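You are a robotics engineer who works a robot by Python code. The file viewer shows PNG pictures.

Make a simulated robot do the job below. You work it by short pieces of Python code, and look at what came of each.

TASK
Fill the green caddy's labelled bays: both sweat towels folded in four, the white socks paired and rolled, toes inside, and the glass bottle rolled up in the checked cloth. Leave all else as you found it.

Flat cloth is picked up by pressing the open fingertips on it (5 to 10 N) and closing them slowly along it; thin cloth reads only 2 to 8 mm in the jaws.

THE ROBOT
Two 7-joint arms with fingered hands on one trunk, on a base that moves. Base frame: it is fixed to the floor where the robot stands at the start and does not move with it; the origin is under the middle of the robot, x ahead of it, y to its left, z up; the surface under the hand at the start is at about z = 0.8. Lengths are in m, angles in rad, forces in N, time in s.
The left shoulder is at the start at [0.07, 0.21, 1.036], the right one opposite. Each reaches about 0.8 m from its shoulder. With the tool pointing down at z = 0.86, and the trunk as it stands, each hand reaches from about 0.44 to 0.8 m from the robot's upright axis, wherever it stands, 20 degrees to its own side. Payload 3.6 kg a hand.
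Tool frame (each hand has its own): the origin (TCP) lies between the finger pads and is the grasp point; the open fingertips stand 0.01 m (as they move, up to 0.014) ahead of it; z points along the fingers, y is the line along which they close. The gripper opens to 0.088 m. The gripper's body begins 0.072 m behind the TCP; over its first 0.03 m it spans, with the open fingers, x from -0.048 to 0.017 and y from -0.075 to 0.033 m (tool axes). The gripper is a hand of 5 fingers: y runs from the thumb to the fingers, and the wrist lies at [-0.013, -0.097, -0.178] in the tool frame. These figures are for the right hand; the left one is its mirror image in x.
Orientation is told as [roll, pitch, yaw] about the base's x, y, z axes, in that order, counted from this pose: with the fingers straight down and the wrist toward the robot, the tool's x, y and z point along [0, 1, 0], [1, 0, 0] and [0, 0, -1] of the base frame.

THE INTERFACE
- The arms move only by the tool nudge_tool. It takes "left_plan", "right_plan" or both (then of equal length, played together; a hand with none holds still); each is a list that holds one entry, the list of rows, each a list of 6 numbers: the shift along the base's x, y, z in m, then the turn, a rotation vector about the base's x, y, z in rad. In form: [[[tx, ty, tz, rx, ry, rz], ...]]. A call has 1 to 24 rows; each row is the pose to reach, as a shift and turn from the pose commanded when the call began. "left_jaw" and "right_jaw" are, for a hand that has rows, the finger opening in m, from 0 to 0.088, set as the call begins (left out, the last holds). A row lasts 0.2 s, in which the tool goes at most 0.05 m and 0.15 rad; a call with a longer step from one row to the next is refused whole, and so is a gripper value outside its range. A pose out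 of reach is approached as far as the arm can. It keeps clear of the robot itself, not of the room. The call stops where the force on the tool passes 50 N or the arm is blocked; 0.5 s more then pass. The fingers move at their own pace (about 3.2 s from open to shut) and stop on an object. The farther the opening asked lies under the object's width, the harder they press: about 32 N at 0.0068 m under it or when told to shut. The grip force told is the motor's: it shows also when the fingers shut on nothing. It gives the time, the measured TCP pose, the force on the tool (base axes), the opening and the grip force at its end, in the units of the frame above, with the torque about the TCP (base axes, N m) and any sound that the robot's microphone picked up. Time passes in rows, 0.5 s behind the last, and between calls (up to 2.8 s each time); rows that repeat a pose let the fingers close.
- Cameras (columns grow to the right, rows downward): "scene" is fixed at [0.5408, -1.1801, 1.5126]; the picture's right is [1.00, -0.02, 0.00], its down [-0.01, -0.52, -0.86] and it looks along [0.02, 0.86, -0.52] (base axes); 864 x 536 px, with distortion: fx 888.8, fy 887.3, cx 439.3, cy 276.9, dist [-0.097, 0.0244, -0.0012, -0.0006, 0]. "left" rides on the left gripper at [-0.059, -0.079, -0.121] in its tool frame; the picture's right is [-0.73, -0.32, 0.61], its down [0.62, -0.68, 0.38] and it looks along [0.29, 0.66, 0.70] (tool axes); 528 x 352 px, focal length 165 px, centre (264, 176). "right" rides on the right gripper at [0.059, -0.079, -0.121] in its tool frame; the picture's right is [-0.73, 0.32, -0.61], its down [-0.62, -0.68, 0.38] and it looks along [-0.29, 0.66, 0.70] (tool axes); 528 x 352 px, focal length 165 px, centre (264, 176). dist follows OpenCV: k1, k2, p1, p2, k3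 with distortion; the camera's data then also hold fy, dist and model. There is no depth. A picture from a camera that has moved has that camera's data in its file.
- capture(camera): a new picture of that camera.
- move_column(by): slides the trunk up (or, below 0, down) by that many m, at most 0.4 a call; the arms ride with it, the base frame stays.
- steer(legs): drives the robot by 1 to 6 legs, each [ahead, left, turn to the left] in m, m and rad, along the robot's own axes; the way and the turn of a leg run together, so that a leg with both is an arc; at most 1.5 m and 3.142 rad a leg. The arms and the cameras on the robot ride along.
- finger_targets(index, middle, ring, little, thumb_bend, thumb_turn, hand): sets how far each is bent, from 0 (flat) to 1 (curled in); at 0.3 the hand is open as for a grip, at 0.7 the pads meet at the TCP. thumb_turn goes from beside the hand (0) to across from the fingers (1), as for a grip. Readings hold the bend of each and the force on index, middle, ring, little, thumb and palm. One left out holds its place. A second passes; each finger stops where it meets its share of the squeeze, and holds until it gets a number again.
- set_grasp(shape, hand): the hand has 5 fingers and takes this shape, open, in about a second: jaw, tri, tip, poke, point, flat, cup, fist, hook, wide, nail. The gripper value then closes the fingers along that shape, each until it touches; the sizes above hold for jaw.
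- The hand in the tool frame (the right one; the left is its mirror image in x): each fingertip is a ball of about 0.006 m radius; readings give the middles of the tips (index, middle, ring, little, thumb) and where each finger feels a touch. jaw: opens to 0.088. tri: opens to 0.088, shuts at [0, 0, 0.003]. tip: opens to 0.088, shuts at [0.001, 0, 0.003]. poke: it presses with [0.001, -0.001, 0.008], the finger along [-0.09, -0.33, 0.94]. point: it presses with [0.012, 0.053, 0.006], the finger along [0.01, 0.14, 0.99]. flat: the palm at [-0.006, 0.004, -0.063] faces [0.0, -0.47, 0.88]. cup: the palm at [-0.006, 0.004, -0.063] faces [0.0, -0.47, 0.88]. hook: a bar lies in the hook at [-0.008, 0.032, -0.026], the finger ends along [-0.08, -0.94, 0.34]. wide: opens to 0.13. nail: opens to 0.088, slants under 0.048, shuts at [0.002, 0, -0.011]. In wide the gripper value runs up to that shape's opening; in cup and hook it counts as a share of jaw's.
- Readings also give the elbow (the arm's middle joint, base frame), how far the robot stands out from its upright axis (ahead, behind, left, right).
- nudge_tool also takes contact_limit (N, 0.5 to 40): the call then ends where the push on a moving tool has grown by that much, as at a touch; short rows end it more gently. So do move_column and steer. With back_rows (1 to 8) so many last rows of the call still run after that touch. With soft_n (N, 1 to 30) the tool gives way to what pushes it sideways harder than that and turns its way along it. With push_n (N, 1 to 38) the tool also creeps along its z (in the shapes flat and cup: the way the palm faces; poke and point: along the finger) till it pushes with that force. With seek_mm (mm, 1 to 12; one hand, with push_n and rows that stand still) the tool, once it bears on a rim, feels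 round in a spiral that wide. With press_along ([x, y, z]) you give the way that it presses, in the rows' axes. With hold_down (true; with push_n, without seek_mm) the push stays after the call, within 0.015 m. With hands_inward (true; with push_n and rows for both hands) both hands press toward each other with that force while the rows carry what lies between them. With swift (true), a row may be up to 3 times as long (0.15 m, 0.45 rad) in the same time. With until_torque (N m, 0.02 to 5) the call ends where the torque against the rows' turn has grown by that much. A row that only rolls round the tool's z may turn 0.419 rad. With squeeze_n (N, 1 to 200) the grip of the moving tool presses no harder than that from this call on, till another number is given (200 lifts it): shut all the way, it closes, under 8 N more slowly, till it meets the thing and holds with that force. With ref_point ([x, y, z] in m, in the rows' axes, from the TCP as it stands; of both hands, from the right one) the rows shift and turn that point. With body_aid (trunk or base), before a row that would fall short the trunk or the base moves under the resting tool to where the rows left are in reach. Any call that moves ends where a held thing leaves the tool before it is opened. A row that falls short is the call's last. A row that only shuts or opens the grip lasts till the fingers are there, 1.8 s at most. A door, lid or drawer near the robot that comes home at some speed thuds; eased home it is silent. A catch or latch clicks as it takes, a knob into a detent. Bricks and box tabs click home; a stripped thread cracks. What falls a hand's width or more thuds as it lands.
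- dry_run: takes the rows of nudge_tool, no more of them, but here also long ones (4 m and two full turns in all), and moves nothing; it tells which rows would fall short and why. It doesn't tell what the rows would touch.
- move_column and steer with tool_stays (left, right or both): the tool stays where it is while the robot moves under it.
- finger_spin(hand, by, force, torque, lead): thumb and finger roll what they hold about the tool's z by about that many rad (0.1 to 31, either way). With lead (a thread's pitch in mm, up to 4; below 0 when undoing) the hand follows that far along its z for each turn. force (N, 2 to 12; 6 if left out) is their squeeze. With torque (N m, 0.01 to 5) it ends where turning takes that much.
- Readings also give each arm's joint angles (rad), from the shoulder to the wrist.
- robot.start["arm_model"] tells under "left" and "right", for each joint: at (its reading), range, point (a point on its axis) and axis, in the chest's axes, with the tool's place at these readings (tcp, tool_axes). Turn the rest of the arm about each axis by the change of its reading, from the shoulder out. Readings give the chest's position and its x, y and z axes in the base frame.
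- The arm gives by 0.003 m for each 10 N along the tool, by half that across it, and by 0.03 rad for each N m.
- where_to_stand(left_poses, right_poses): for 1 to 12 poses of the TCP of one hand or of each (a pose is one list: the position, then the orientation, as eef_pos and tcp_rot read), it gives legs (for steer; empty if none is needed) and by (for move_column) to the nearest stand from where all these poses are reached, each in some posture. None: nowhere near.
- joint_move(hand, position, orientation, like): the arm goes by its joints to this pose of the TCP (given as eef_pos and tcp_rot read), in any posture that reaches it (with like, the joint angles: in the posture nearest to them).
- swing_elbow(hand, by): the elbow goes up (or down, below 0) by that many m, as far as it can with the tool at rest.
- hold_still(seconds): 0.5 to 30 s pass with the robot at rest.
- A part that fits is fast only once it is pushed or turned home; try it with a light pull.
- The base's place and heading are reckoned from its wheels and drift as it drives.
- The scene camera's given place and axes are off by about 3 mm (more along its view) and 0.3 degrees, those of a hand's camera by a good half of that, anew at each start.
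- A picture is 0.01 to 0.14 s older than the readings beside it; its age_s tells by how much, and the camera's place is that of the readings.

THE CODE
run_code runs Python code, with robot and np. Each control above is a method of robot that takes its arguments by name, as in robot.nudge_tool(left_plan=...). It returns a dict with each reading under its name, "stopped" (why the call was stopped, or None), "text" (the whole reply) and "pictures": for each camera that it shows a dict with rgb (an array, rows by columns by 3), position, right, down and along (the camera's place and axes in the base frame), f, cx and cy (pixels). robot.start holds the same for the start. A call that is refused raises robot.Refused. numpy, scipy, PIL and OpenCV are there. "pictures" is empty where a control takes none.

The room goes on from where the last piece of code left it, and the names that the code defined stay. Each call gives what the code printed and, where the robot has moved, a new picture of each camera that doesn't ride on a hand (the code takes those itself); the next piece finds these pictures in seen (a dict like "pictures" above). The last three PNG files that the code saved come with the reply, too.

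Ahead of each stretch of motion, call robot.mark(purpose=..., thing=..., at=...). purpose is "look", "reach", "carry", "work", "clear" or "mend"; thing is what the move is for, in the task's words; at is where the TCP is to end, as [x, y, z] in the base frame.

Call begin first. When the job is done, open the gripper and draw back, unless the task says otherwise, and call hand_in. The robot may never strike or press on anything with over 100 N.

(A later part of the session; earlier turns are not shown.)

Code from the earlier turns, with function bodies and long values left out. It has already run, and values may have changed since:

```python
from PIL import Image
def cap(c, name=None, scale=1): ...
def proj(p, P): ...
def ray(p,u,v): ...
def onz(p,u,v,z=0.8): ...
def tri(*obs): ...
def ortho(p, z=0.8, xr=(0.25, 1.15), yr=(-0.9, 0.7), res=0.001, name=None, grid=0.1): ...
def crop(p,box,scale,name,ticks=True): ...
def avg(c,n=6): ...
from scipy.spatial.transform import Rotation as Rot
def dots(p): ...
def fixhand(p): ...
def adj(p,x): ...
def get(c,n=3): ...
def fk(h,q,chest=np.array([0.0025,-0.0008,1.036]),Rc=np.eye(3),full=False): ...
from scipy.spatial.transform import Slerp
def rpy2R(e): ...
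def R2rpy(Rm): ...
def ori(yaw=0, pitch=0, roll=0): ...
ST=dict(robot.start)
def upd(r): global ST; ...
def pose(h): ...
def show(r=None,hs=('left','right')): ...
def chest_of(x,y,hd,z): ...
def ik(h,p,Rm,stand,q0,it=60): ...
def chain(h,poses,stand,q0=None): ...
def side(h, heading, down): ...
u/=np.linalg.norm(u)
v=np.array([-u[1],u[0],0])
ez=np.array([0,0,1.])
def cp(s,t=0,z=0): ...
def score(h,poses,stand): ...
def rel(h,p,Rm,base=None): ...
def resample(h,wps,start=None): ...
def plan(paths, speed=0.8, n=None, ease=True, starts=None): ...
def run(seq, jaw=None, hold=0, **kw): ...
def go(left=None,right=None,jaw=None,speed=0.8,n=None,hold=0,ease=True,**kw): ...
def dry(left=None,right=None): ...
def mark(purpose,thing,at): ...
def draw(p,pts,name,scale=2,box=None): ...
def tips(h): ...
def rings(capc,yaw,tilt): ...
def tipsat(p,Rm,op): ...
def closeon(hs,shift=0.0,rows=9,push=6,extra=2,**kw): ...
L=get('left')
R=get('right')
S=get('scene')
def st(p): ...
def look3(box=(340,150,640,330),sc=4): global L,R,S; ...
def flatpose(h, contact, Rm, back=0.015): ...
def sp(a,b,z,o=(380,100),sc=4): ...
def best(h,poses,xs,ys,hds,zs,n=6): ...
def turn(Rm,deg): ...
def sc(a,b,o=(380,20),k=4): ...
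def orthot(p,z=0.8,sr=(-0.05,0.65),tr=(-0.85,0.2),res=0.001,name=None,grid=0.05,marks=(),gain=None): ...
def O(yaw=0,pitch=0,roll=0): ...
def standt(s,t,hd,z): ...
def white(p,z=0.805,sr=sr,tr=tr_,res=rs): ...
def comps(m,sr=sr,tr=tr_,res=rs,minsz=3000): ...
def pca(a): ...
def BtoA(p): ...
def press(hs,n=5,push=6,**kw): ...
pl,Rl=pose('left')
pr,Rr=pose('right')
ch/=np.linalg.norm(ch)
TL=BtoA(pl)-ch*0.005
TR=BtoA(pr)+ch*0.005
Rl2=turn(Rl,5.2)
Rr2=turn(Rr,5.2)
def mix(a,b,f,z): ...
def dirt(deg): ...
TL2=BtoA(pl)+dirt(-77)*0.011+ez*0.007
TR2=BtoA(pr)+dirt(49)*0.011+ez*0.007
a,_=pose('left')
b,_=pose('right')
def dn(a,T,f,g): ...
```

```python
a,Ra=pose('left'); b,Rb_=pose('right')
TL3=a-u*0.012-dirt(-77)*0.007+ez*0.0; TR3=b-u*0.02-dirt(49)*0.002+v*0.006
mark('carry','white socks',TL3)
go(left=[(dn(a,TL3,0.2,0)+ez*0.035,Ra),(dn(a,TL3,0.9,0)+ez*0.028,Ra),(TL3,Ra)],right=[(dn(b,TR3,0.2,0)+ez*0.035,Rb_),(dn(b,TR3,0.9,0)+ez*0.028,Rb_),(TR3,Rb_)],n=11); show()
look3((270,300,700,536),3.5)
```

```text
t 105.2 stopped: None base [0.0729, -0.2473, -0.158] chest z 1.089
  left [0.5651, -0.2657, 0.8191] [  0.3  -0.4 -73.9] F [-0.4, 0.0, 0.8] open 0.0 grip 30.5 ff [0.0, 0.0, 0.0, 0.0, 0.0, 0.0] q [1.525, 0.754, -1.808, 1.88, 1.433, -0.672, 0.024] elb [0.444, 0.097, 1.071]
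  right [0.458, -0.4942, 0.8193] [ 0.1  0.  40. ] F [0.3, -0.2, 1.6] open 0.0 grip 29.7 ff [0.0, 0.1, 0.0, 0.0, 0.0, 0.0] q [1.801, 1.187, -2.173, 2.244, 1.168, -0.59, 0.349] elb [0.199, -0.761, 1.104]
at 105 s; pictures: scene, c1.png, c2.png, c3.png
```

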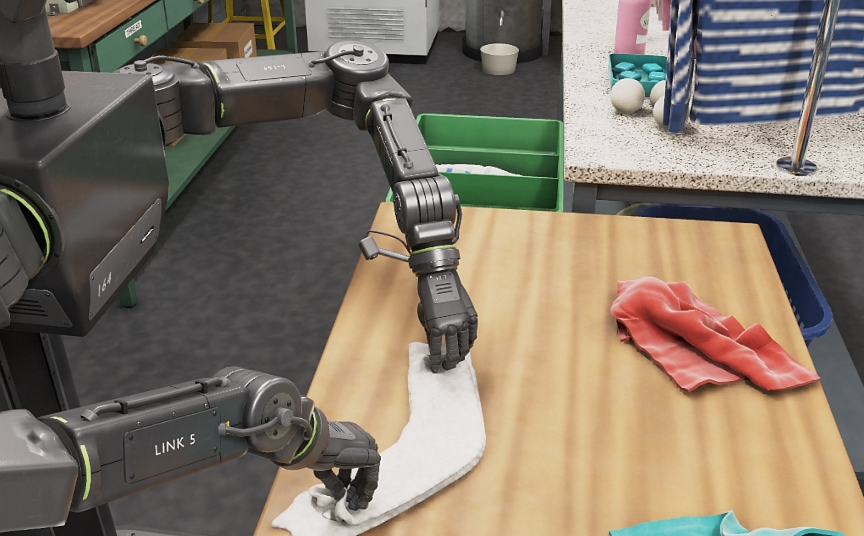

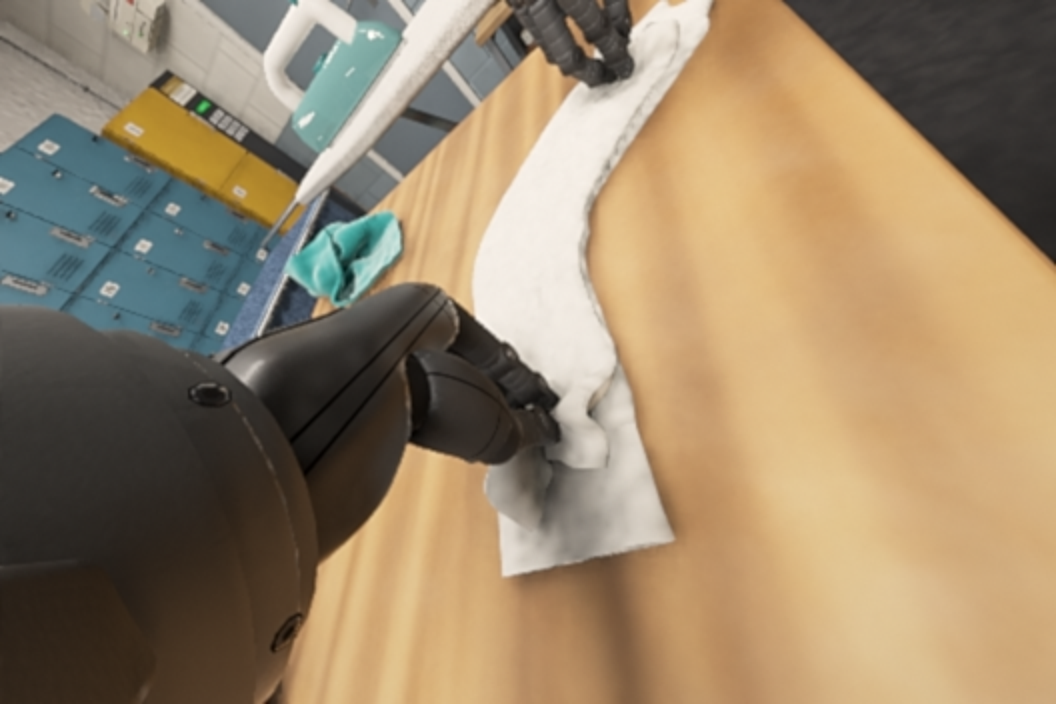

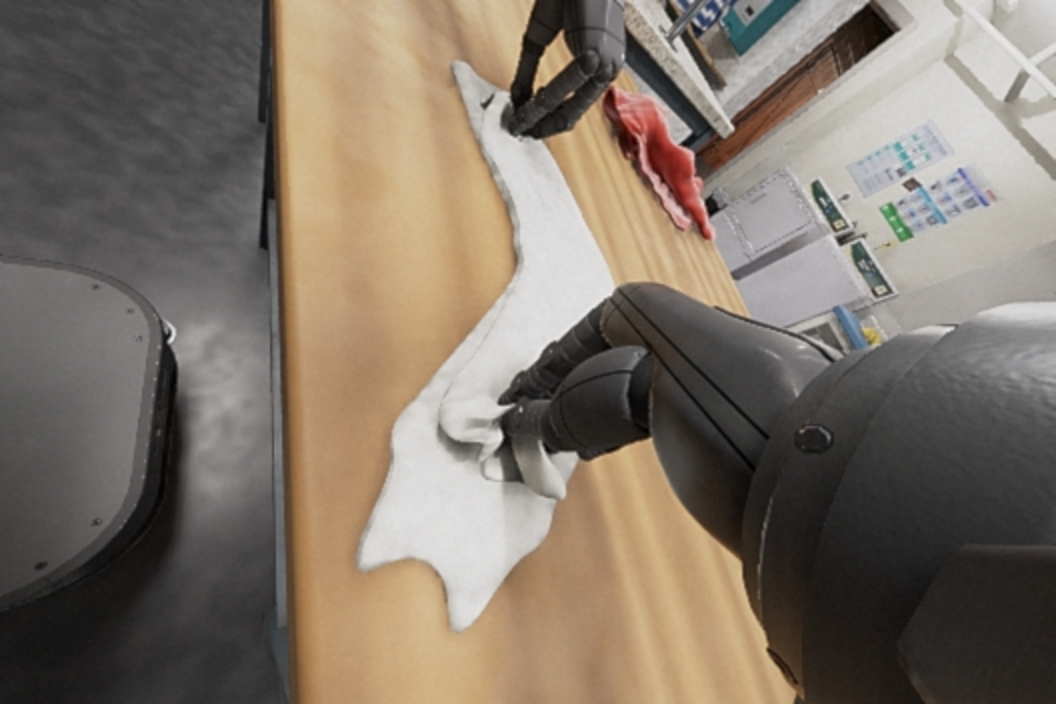

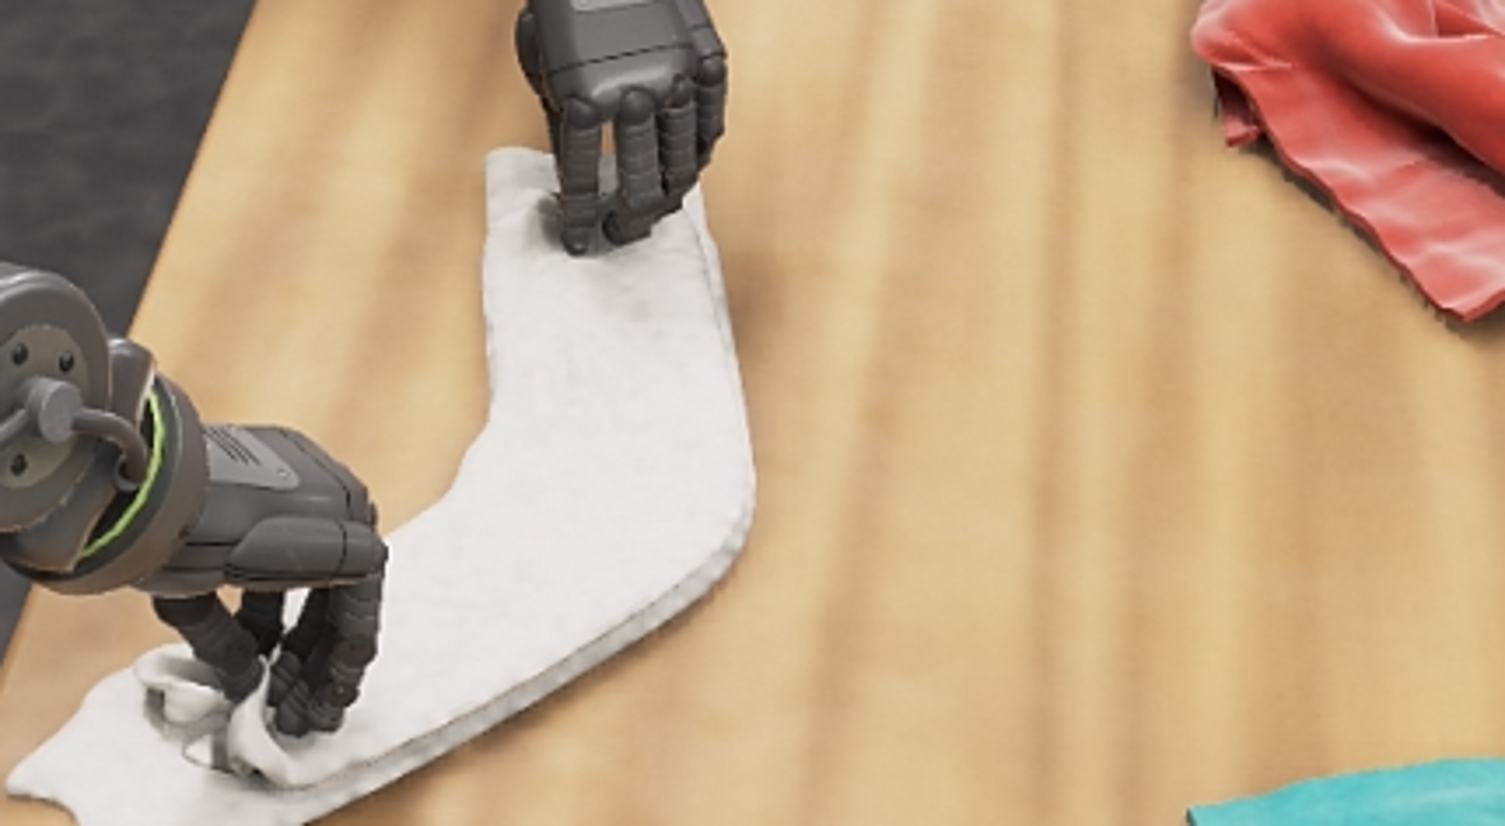

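```python
a,Ra=pose('left'); b,Rb_=pose('right')
mark('clear','white socks',a+ez*0.05)
n=9
sq={'left':[(a-dirt(-77)*0.025*min(1,(i+1)/n)-ez*0.003*min(1,(i+1)/2),Ra) for i in range(n)],'right':[(b-dirt(49)*0.025*min(1,(i+1)/n)-ez*0.003*min(1,(i+1)/2),Rb_) for i in range(n)]}
run(sq,jaw={'left':0.05,'right':0.05})
a,Ra=pose('left'); b,Rb_=pose('right')
go(left=[(a+ez*0.05,Ra)],right=[(b+ez*0.04,Rb_)],n=5); show()
look3((270,300,700,536),3.5)
```

```text
t 109.2 stopped: None base [0.0729, -0.2473, -0.158] chest z 1.0888
  left [0.5635, -0.2404, 0.8661] [  0.3  -0.4 -73.8] F [0.9, -0.7, -0.5] open 0.05 grip 0.0 ff [0.0, 0.1, 0.0, 0.1, 0.0, 0.0] q [1.614, 0.853, -1.77, 1.951, 1.553, -0.752, -0.04] elb [0.429, 0.122, 1.093]
  right [0.439, -0.5096, 0.8562] [ 0.1  0.  40. ] F [-0.4, 0.3, -0.1] open 0.0494 grip 0.0 ff [0.1, 0.1, 0.0, 0.0, 0.0, 0.0] q [1.848, 1.33, -2.08, 2.323, 1.332, -0.712, 0.197] elb [0.158, -0.771, 1.102]
at 109 s; pictures: scene, c1.png, c2.png, c3.png
```

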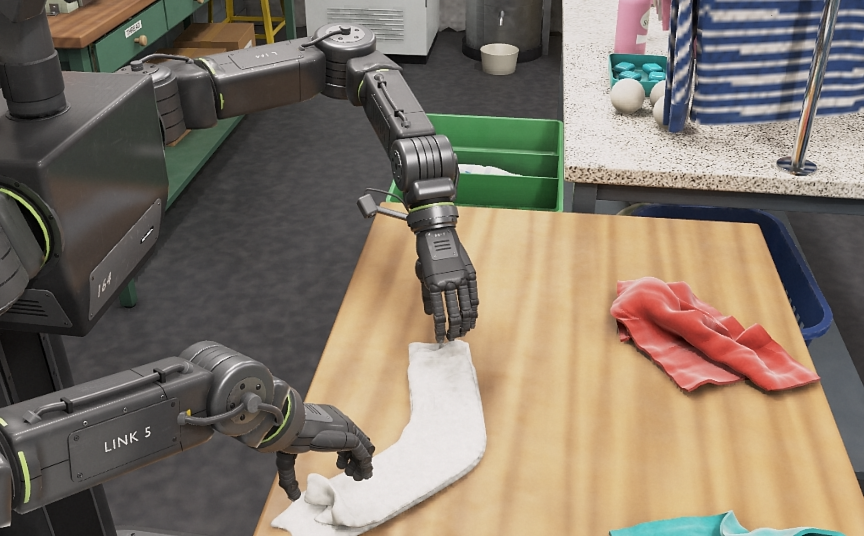

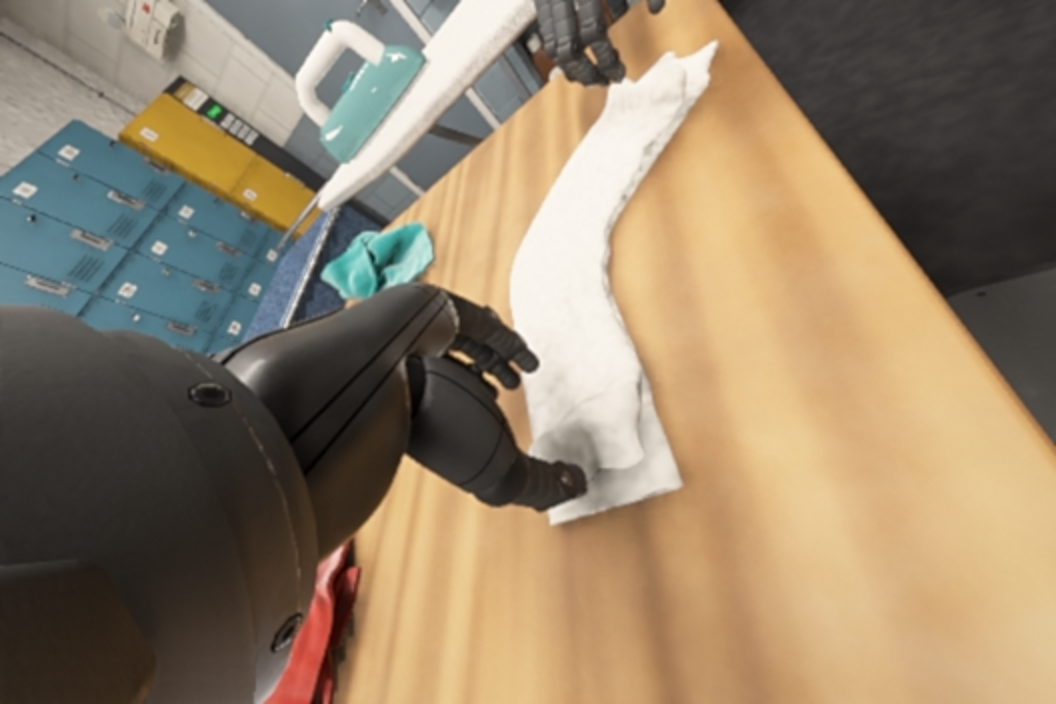

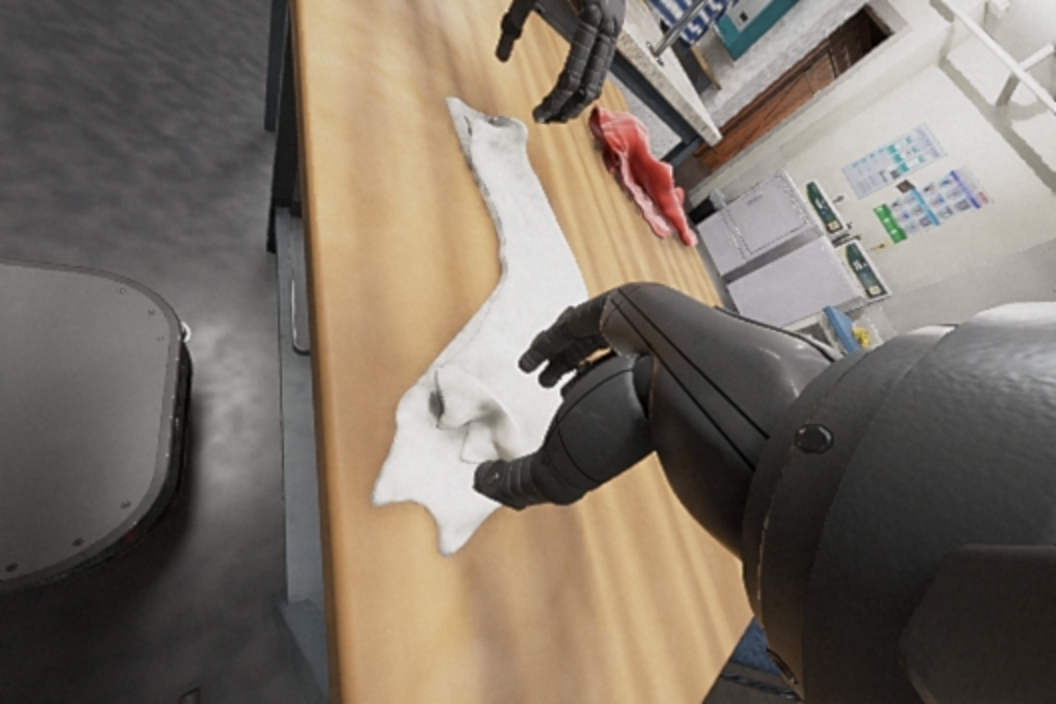

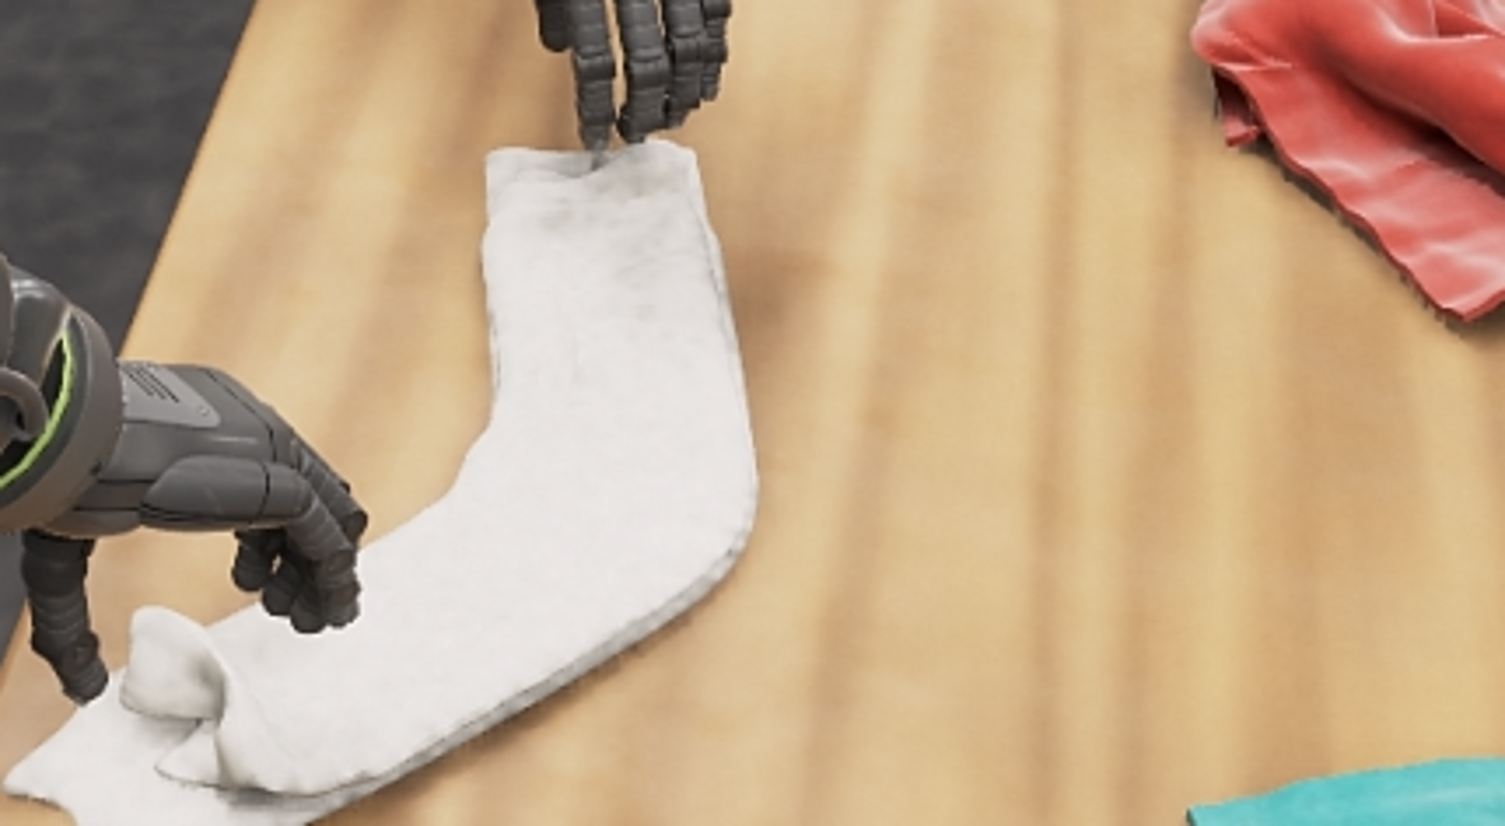

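```python
orthot(R,0.806,(-0.04,0.2),(-0.68,-0.42),0.0003,'c1.png',0.02,gain=(120,255)); orthot(S,0.806,(-0.04,0.3),(-0.68,-0.22),0.0004,'c2.png',0.05,gain=(120,255))
crop(R,(180,160,290,285),8,'c3.png')
print([st(t) for t in tips('right')])
```

```text
[array([ 0.0695, -0.5563,  0.0535]), array([ 0.0799, -0.5664,  0.0532]), array([ 0.0909, -0.5756,  0.0559]), array([ 0.1011, -0.5822,  0.0659]), array([ 0.0318, -0.6081,  0.0547])]
at 109 s; pictures: c1.png, c2.png, c3.png
```

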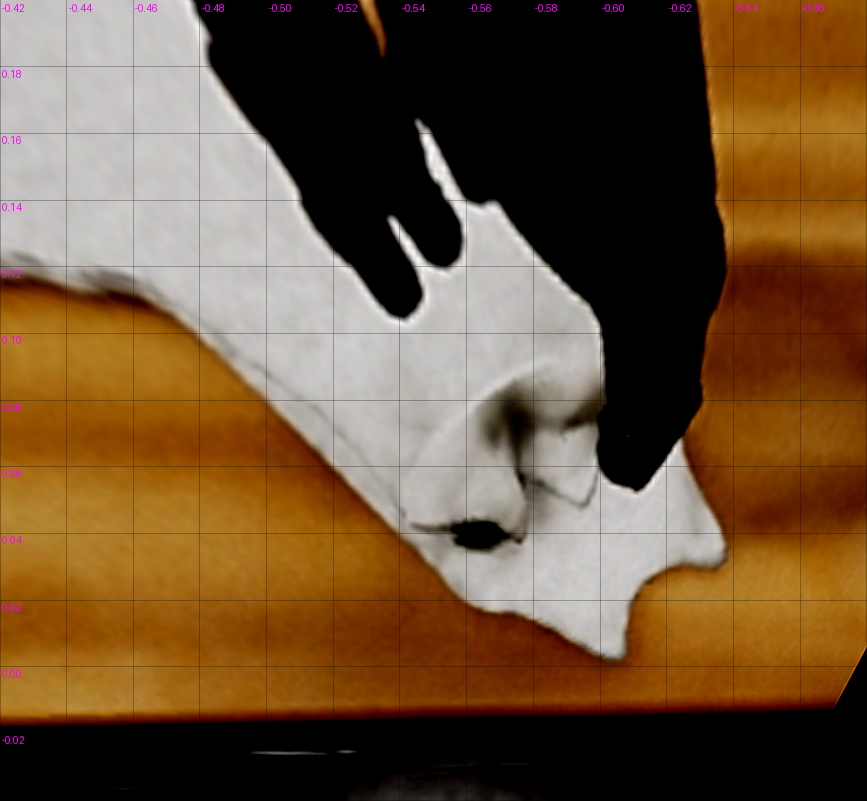

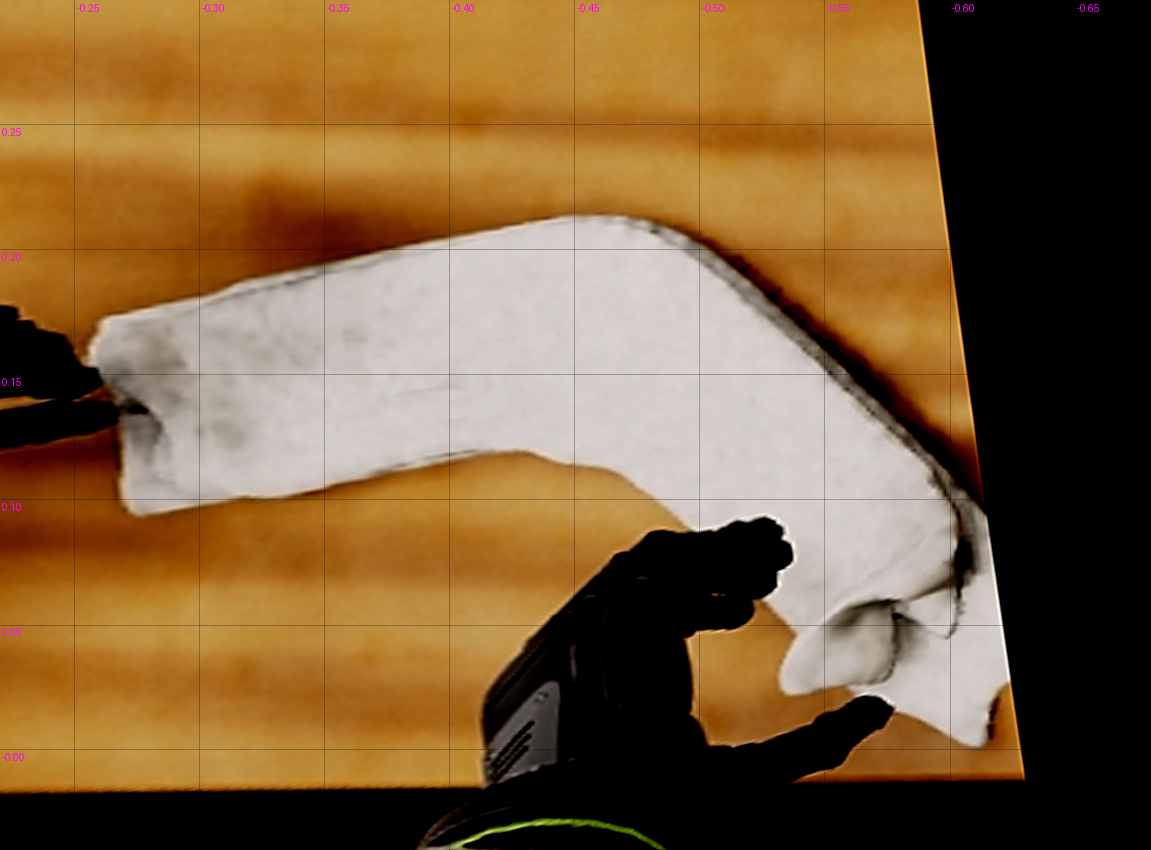

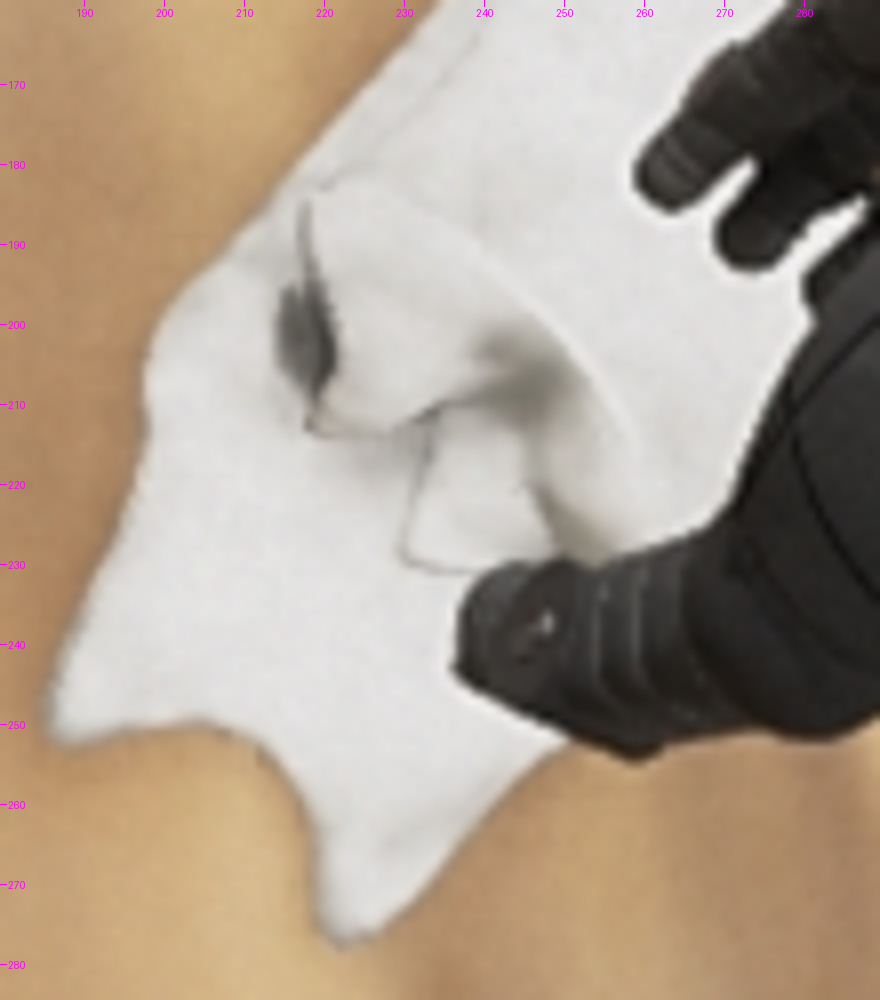

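```python
N0=cp(0.027,-0.612); fd=dirt(47.5); fl=dirt(137.5)
def fp(f,l=0,z=0): return N0+fd*f+fl*l+ez*z
def fc(p): d=np.array(p)-N0; return np.array([d@fd,d@fl,d[2]])
Rt=O(47.5)
P0=fp(0.040,0.005,0.014)
dry(right=[(P0,Rt),(fp(0.063,0.005,0.012),Rt),(fp(0.08,0.005,0.04),O(47.5,-20)),(fp(0.105,0.005,0.026),O(47.5,-40))])
mark('reach','white socks',P0)
go(right=[(P0,Rt)],jaw={'right':0.052},n=5)
mark('work','white socks',fp(0.063,0.005,0.012))
press(['right'],7,6); show(hs=['right'])
closeon(['right'],0.021,rows=11,squeeze_n=20); show(hs=['right'])
def lookS():
    global L,R,S
    L=get('left');R=get('right');S=get('scene')
    im=Image.new('RGB',(1500,760))
    def g(a): return Image.fromarray(np.clip((a.astype(float)-60)*255/195,0,255).astype(np.uint8))
    im.paste(g(R['rgb'][60:310,120:370]).resize((750,750),Image.BICUBIC),(0,0)); im.paste(g(L['rgb'][0:250,190:440]).resize((750,750),Image.BICUBIC),(750,0)); im.save('c1.png')
    g(S['rgb'][300:536,250:540]).resize((1160,944),Image.BICUBIC).save('c2.png')
lookS()
```

```text
every row is in reach
t 112.4 stopped: None base [0.0729, -0.2473, -0.158] chest z 1.0888
  right [0.4372, -0.5051, 0.813] [ 0.1 -0.3 38.9] F [0.6, -0.6, 5.7] open 0.0509 grip 0.1 ff [0.1, 0.1, 0.1, 0.0, 0.0, 0.0] q [1.716, 1.292, -2.108, 2.299, 1.119, -0.616, 0.328] elb [0.17, -0.769, 1.09]
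t 115.4 stopped: None base [0.0729, -0.2474, -0.158] chest z 1.0888
  right [0.4539, -0.4921, 0.8132] [ 0.  -0.1 39. ] F [-0.8, -2.1, 6.5] open 0.0 grip 20.3 ff [0.1, 0.0, 0.0, 0.1, 0.0, 0.0] q [1.698, 1.206, -2.08, 2.258, 1.105, -0.623, 0.391] elb [0.196, -0.762, 1.092]
at 116 s; pictures: scene, c1.png, c2.png
```

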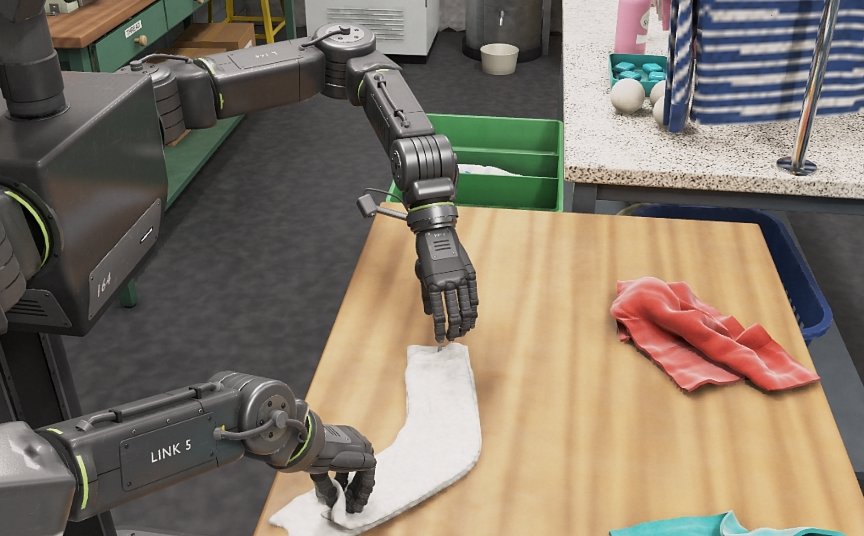

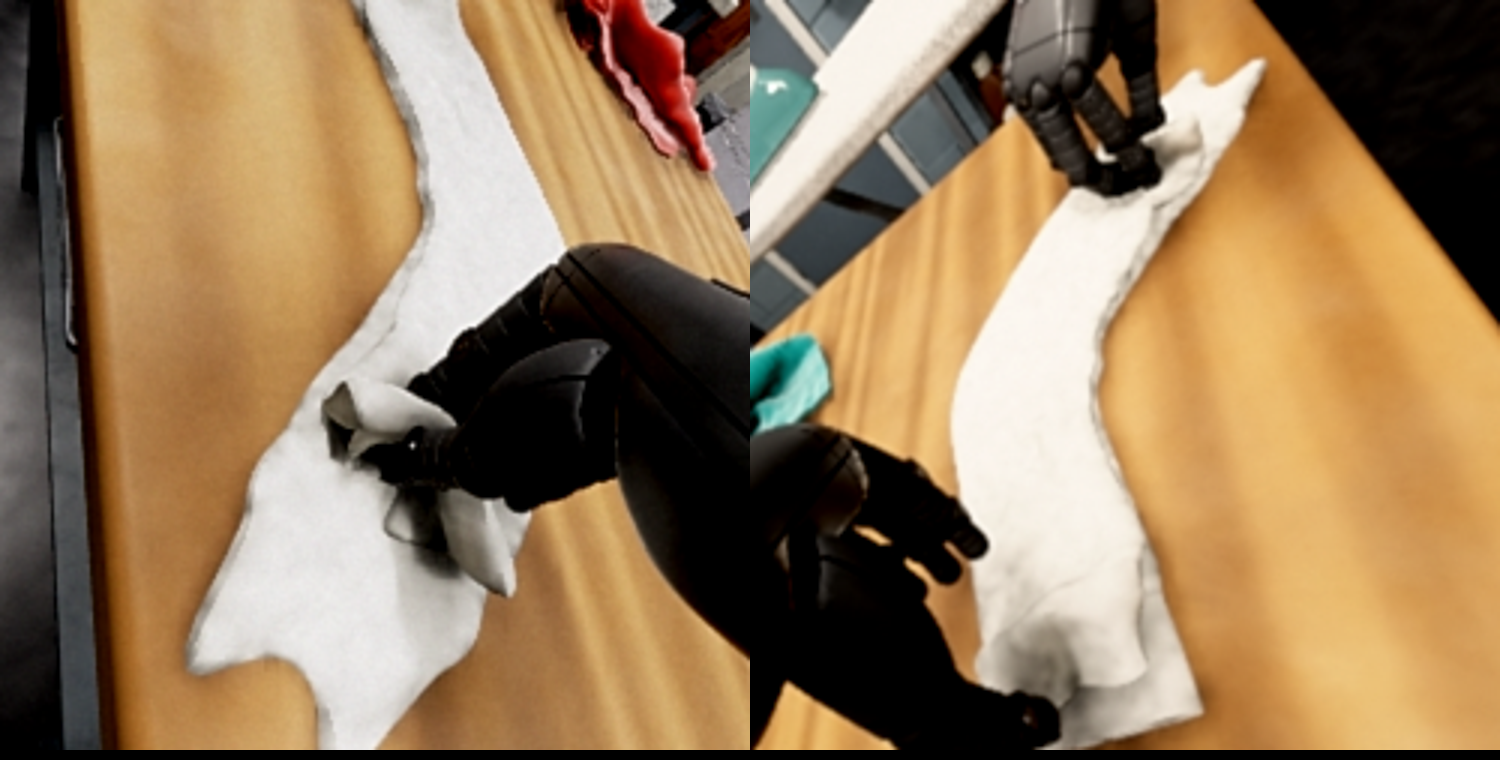

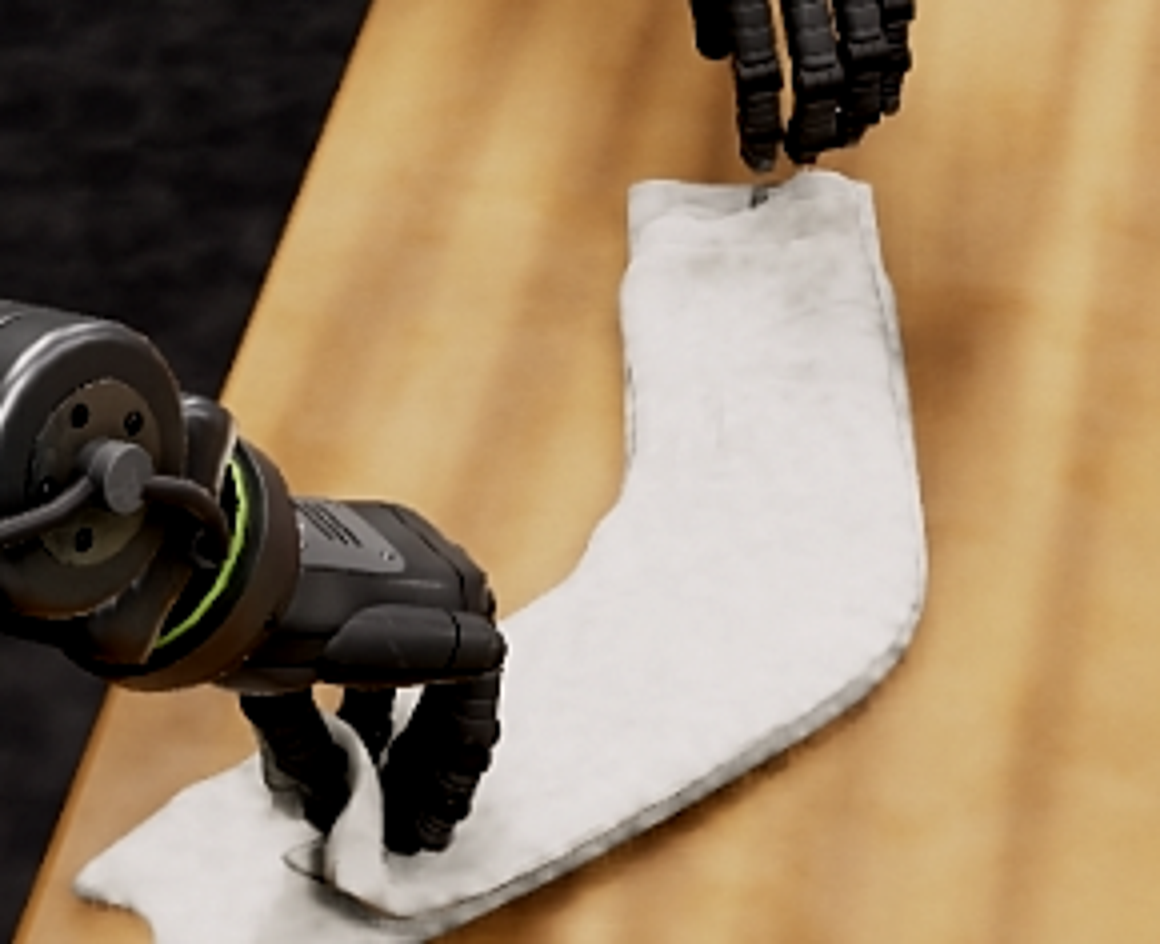

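```python
p,Rm=pose('right'); print(fc(p))
mark('mend','white socks',fp(0.06,0.005,0.012))
Rt5=O(47.5,5); P1=fp(0.039,0.005,0.0155)
sl=Slerp([0,1],Rot.from_matrix([Rm,Rt5]))
run({'right':[(p+(P1-p)*min(1,(i+1)/9)+ez*0.002*np.sin(np.pi*min(1,(i+1)/9)),sl(min(1,(i+1)/9)).as_matrix()) for i in range(10)]},jaw={'right':0.052})
press(['right'],6,8); show(hs=['right']); print([fc(t) for t in tips('right')], ST['right_wrist_torque'])
lookS()
```

```text
[0.0609 0.0047 0.0132]
t 119.0 stopped: None base [0.0729, -0.2473, -0.158] chest z 1.0888
  right [0.4368, -0.5044, 0.8134] [-0.2 -4.5 38.4] F [0.0, -1.1, 8.4] open 0.0543 grip 0.0 ff [0.1, 0.0, 0.0, 0.0, 0.1, 0.0] q [1.667, 1.339, -2.089, 2.318, 1.042, -0.546, 0.353] elb [0.156, -0.771, 1.084]
[array([0.0716, 0.0105, 0.0131]), array([ 0.0718, -0.0025,  0.0134]), array([ 0.0714, -0.017 ,  0.0164]), array([ 0.073 , -0.0294,  0.0258]), array([0.0069, 0.0055, 0.0079])] [-0.16, 0.23, 0.05]
at 119 s; pictures: scene, c1.png, c2.png
```

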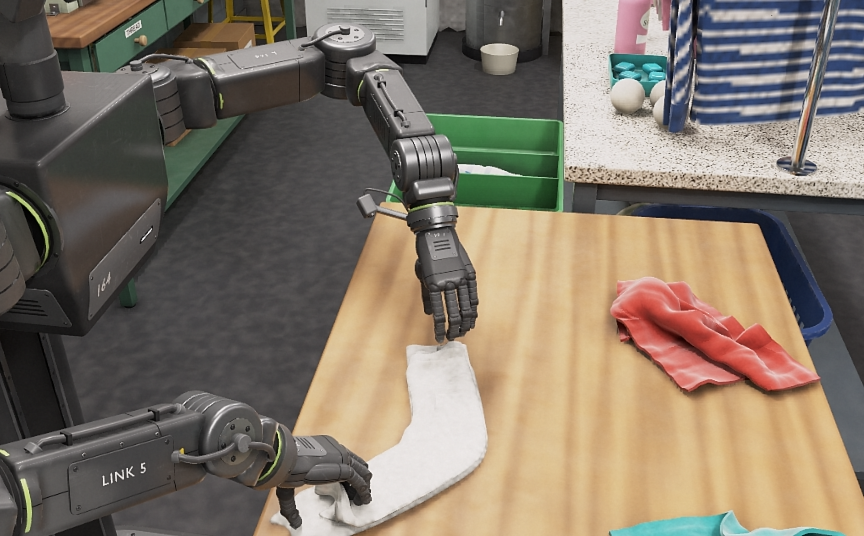

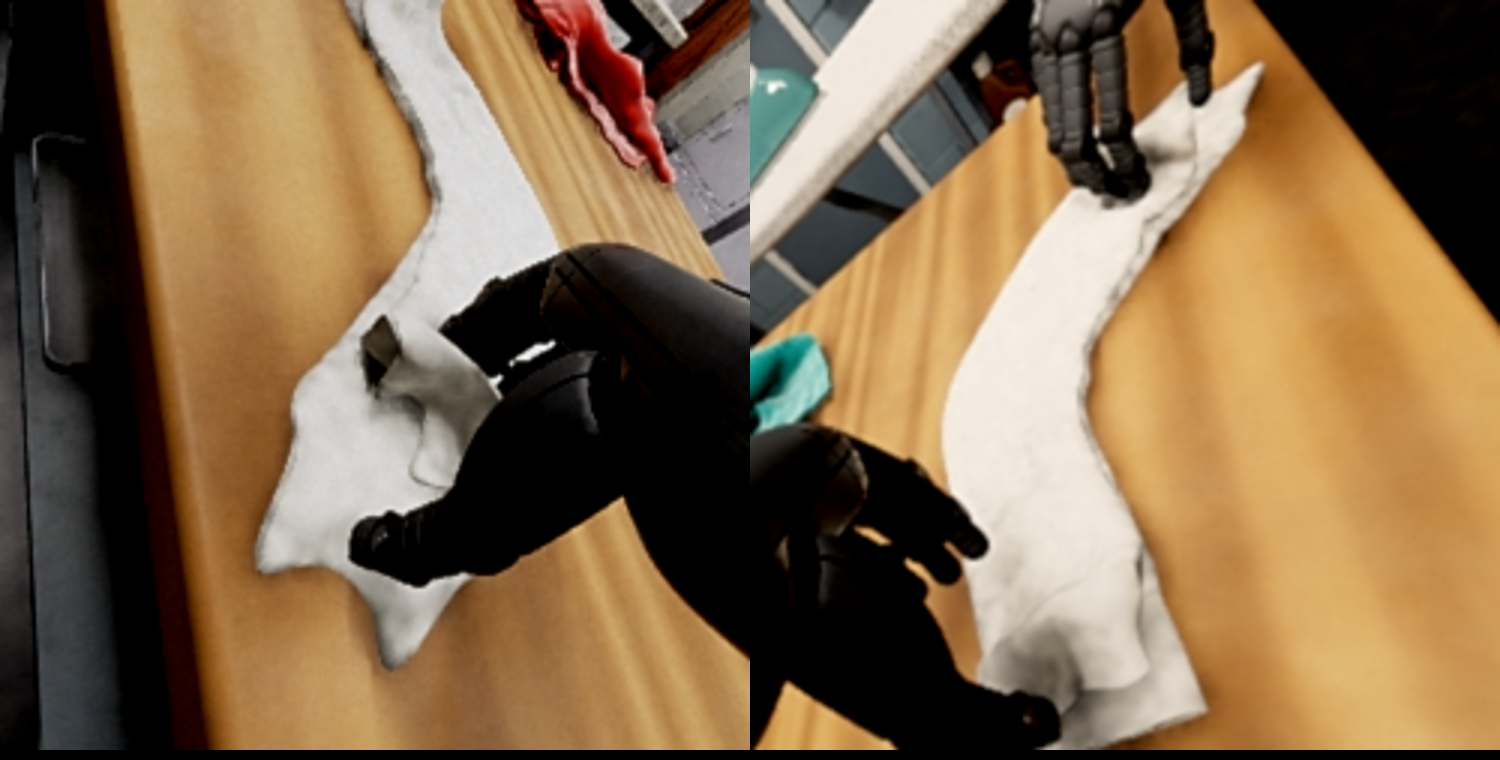

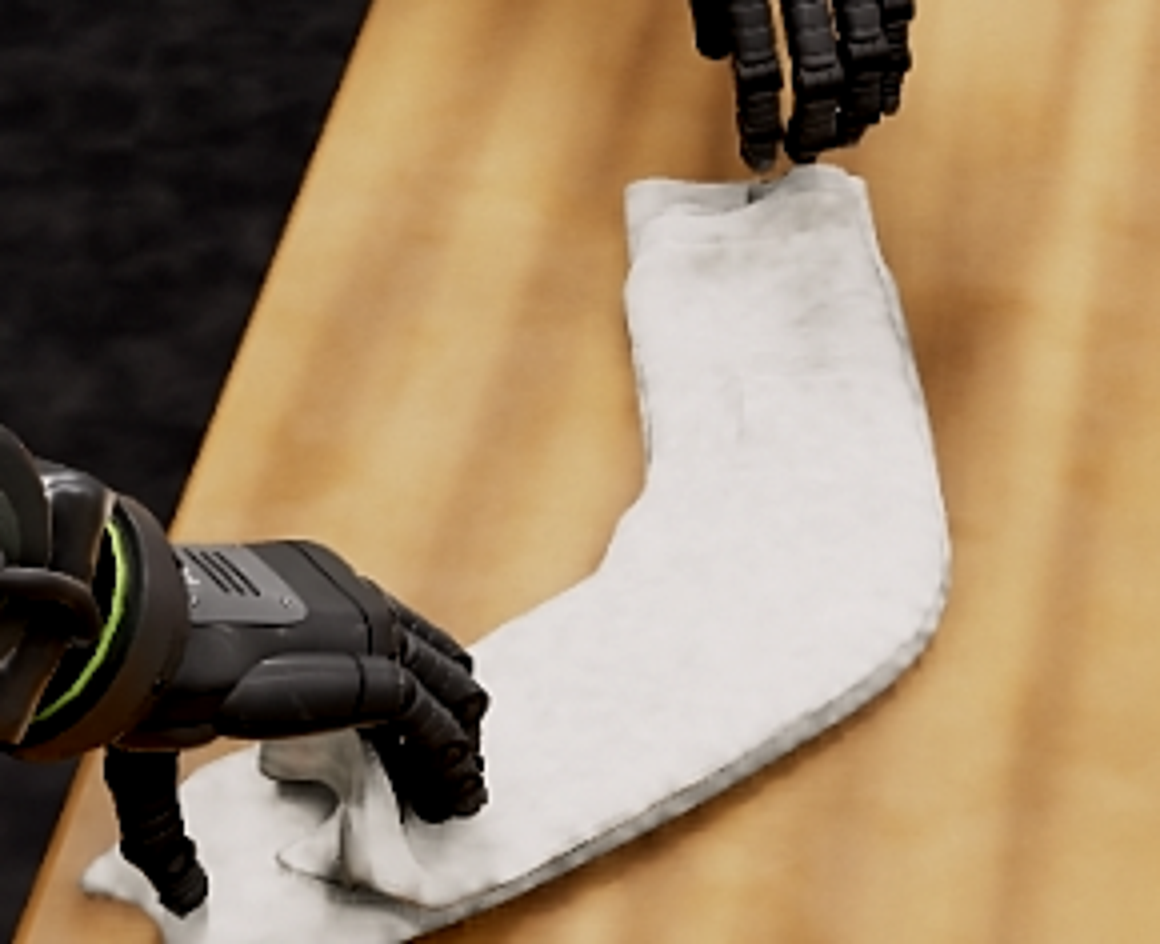

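```python
def lever(h):
    F=np.array(ST[h+'_ft_force']); T=np.array(ST[h+'_wrist_torque']); p,Rm=pose(h)
    r=np.array([-T[1],T[0],0])/max(F[2],0.5); return round(float(r@Rm[:,1]),4)
p,Rm=pose('right'); R2=Rot.from_rotvec(fl*np.radians(2.0)).as_matrix()@Rm
run({'right':[(p-ez*0.001,R2)]*3},push_n=8); show(hs=['right']); print('lever',lever('right'))
closeon(['right'],0.022,rows=11,push=8,squeeze_n=20); show(hs=['right']); print('lever',lever('right'))
lookS()
```

```text
t 120.2 stopped: None base [0.0729, -0.2473, -0.158] chest z 1.0887
  right [0.4366, -0.5048, 0.8122] [-0.3 -2.8 38.5] F [0.6, 0.0, 5.3] open 0.0521 grip 0.1 ff [0.0, 0.0, 0.1, 0.1, 0.0, 0.1] q [1.676, 1.323, -2.087, 2.314, 1.059, -0.578, 0.349] elb [0.161, -0.7699, 1.085]
lever -0.0335
t 123.0 stopped: None base [0.0729, -0.2474, -0.158] chest z 1.0888
  right [0.4533, -0.4905, 0.8128] [-0.3 -3.  38.6] F [-1.6, -0.8, 6.8] open 0.0 grip 20.2 ff [0.0, 0.2, 0.0, 0.0, 0.0, 0.1] q [1.653, 1.239, -2.054, 2.278, 1.028, -0.583, 0.426] elb [0.186, -0.765, 1.086]
lever -0.0099
at 123 s; pictures: scene, c1.png, c2.png
```

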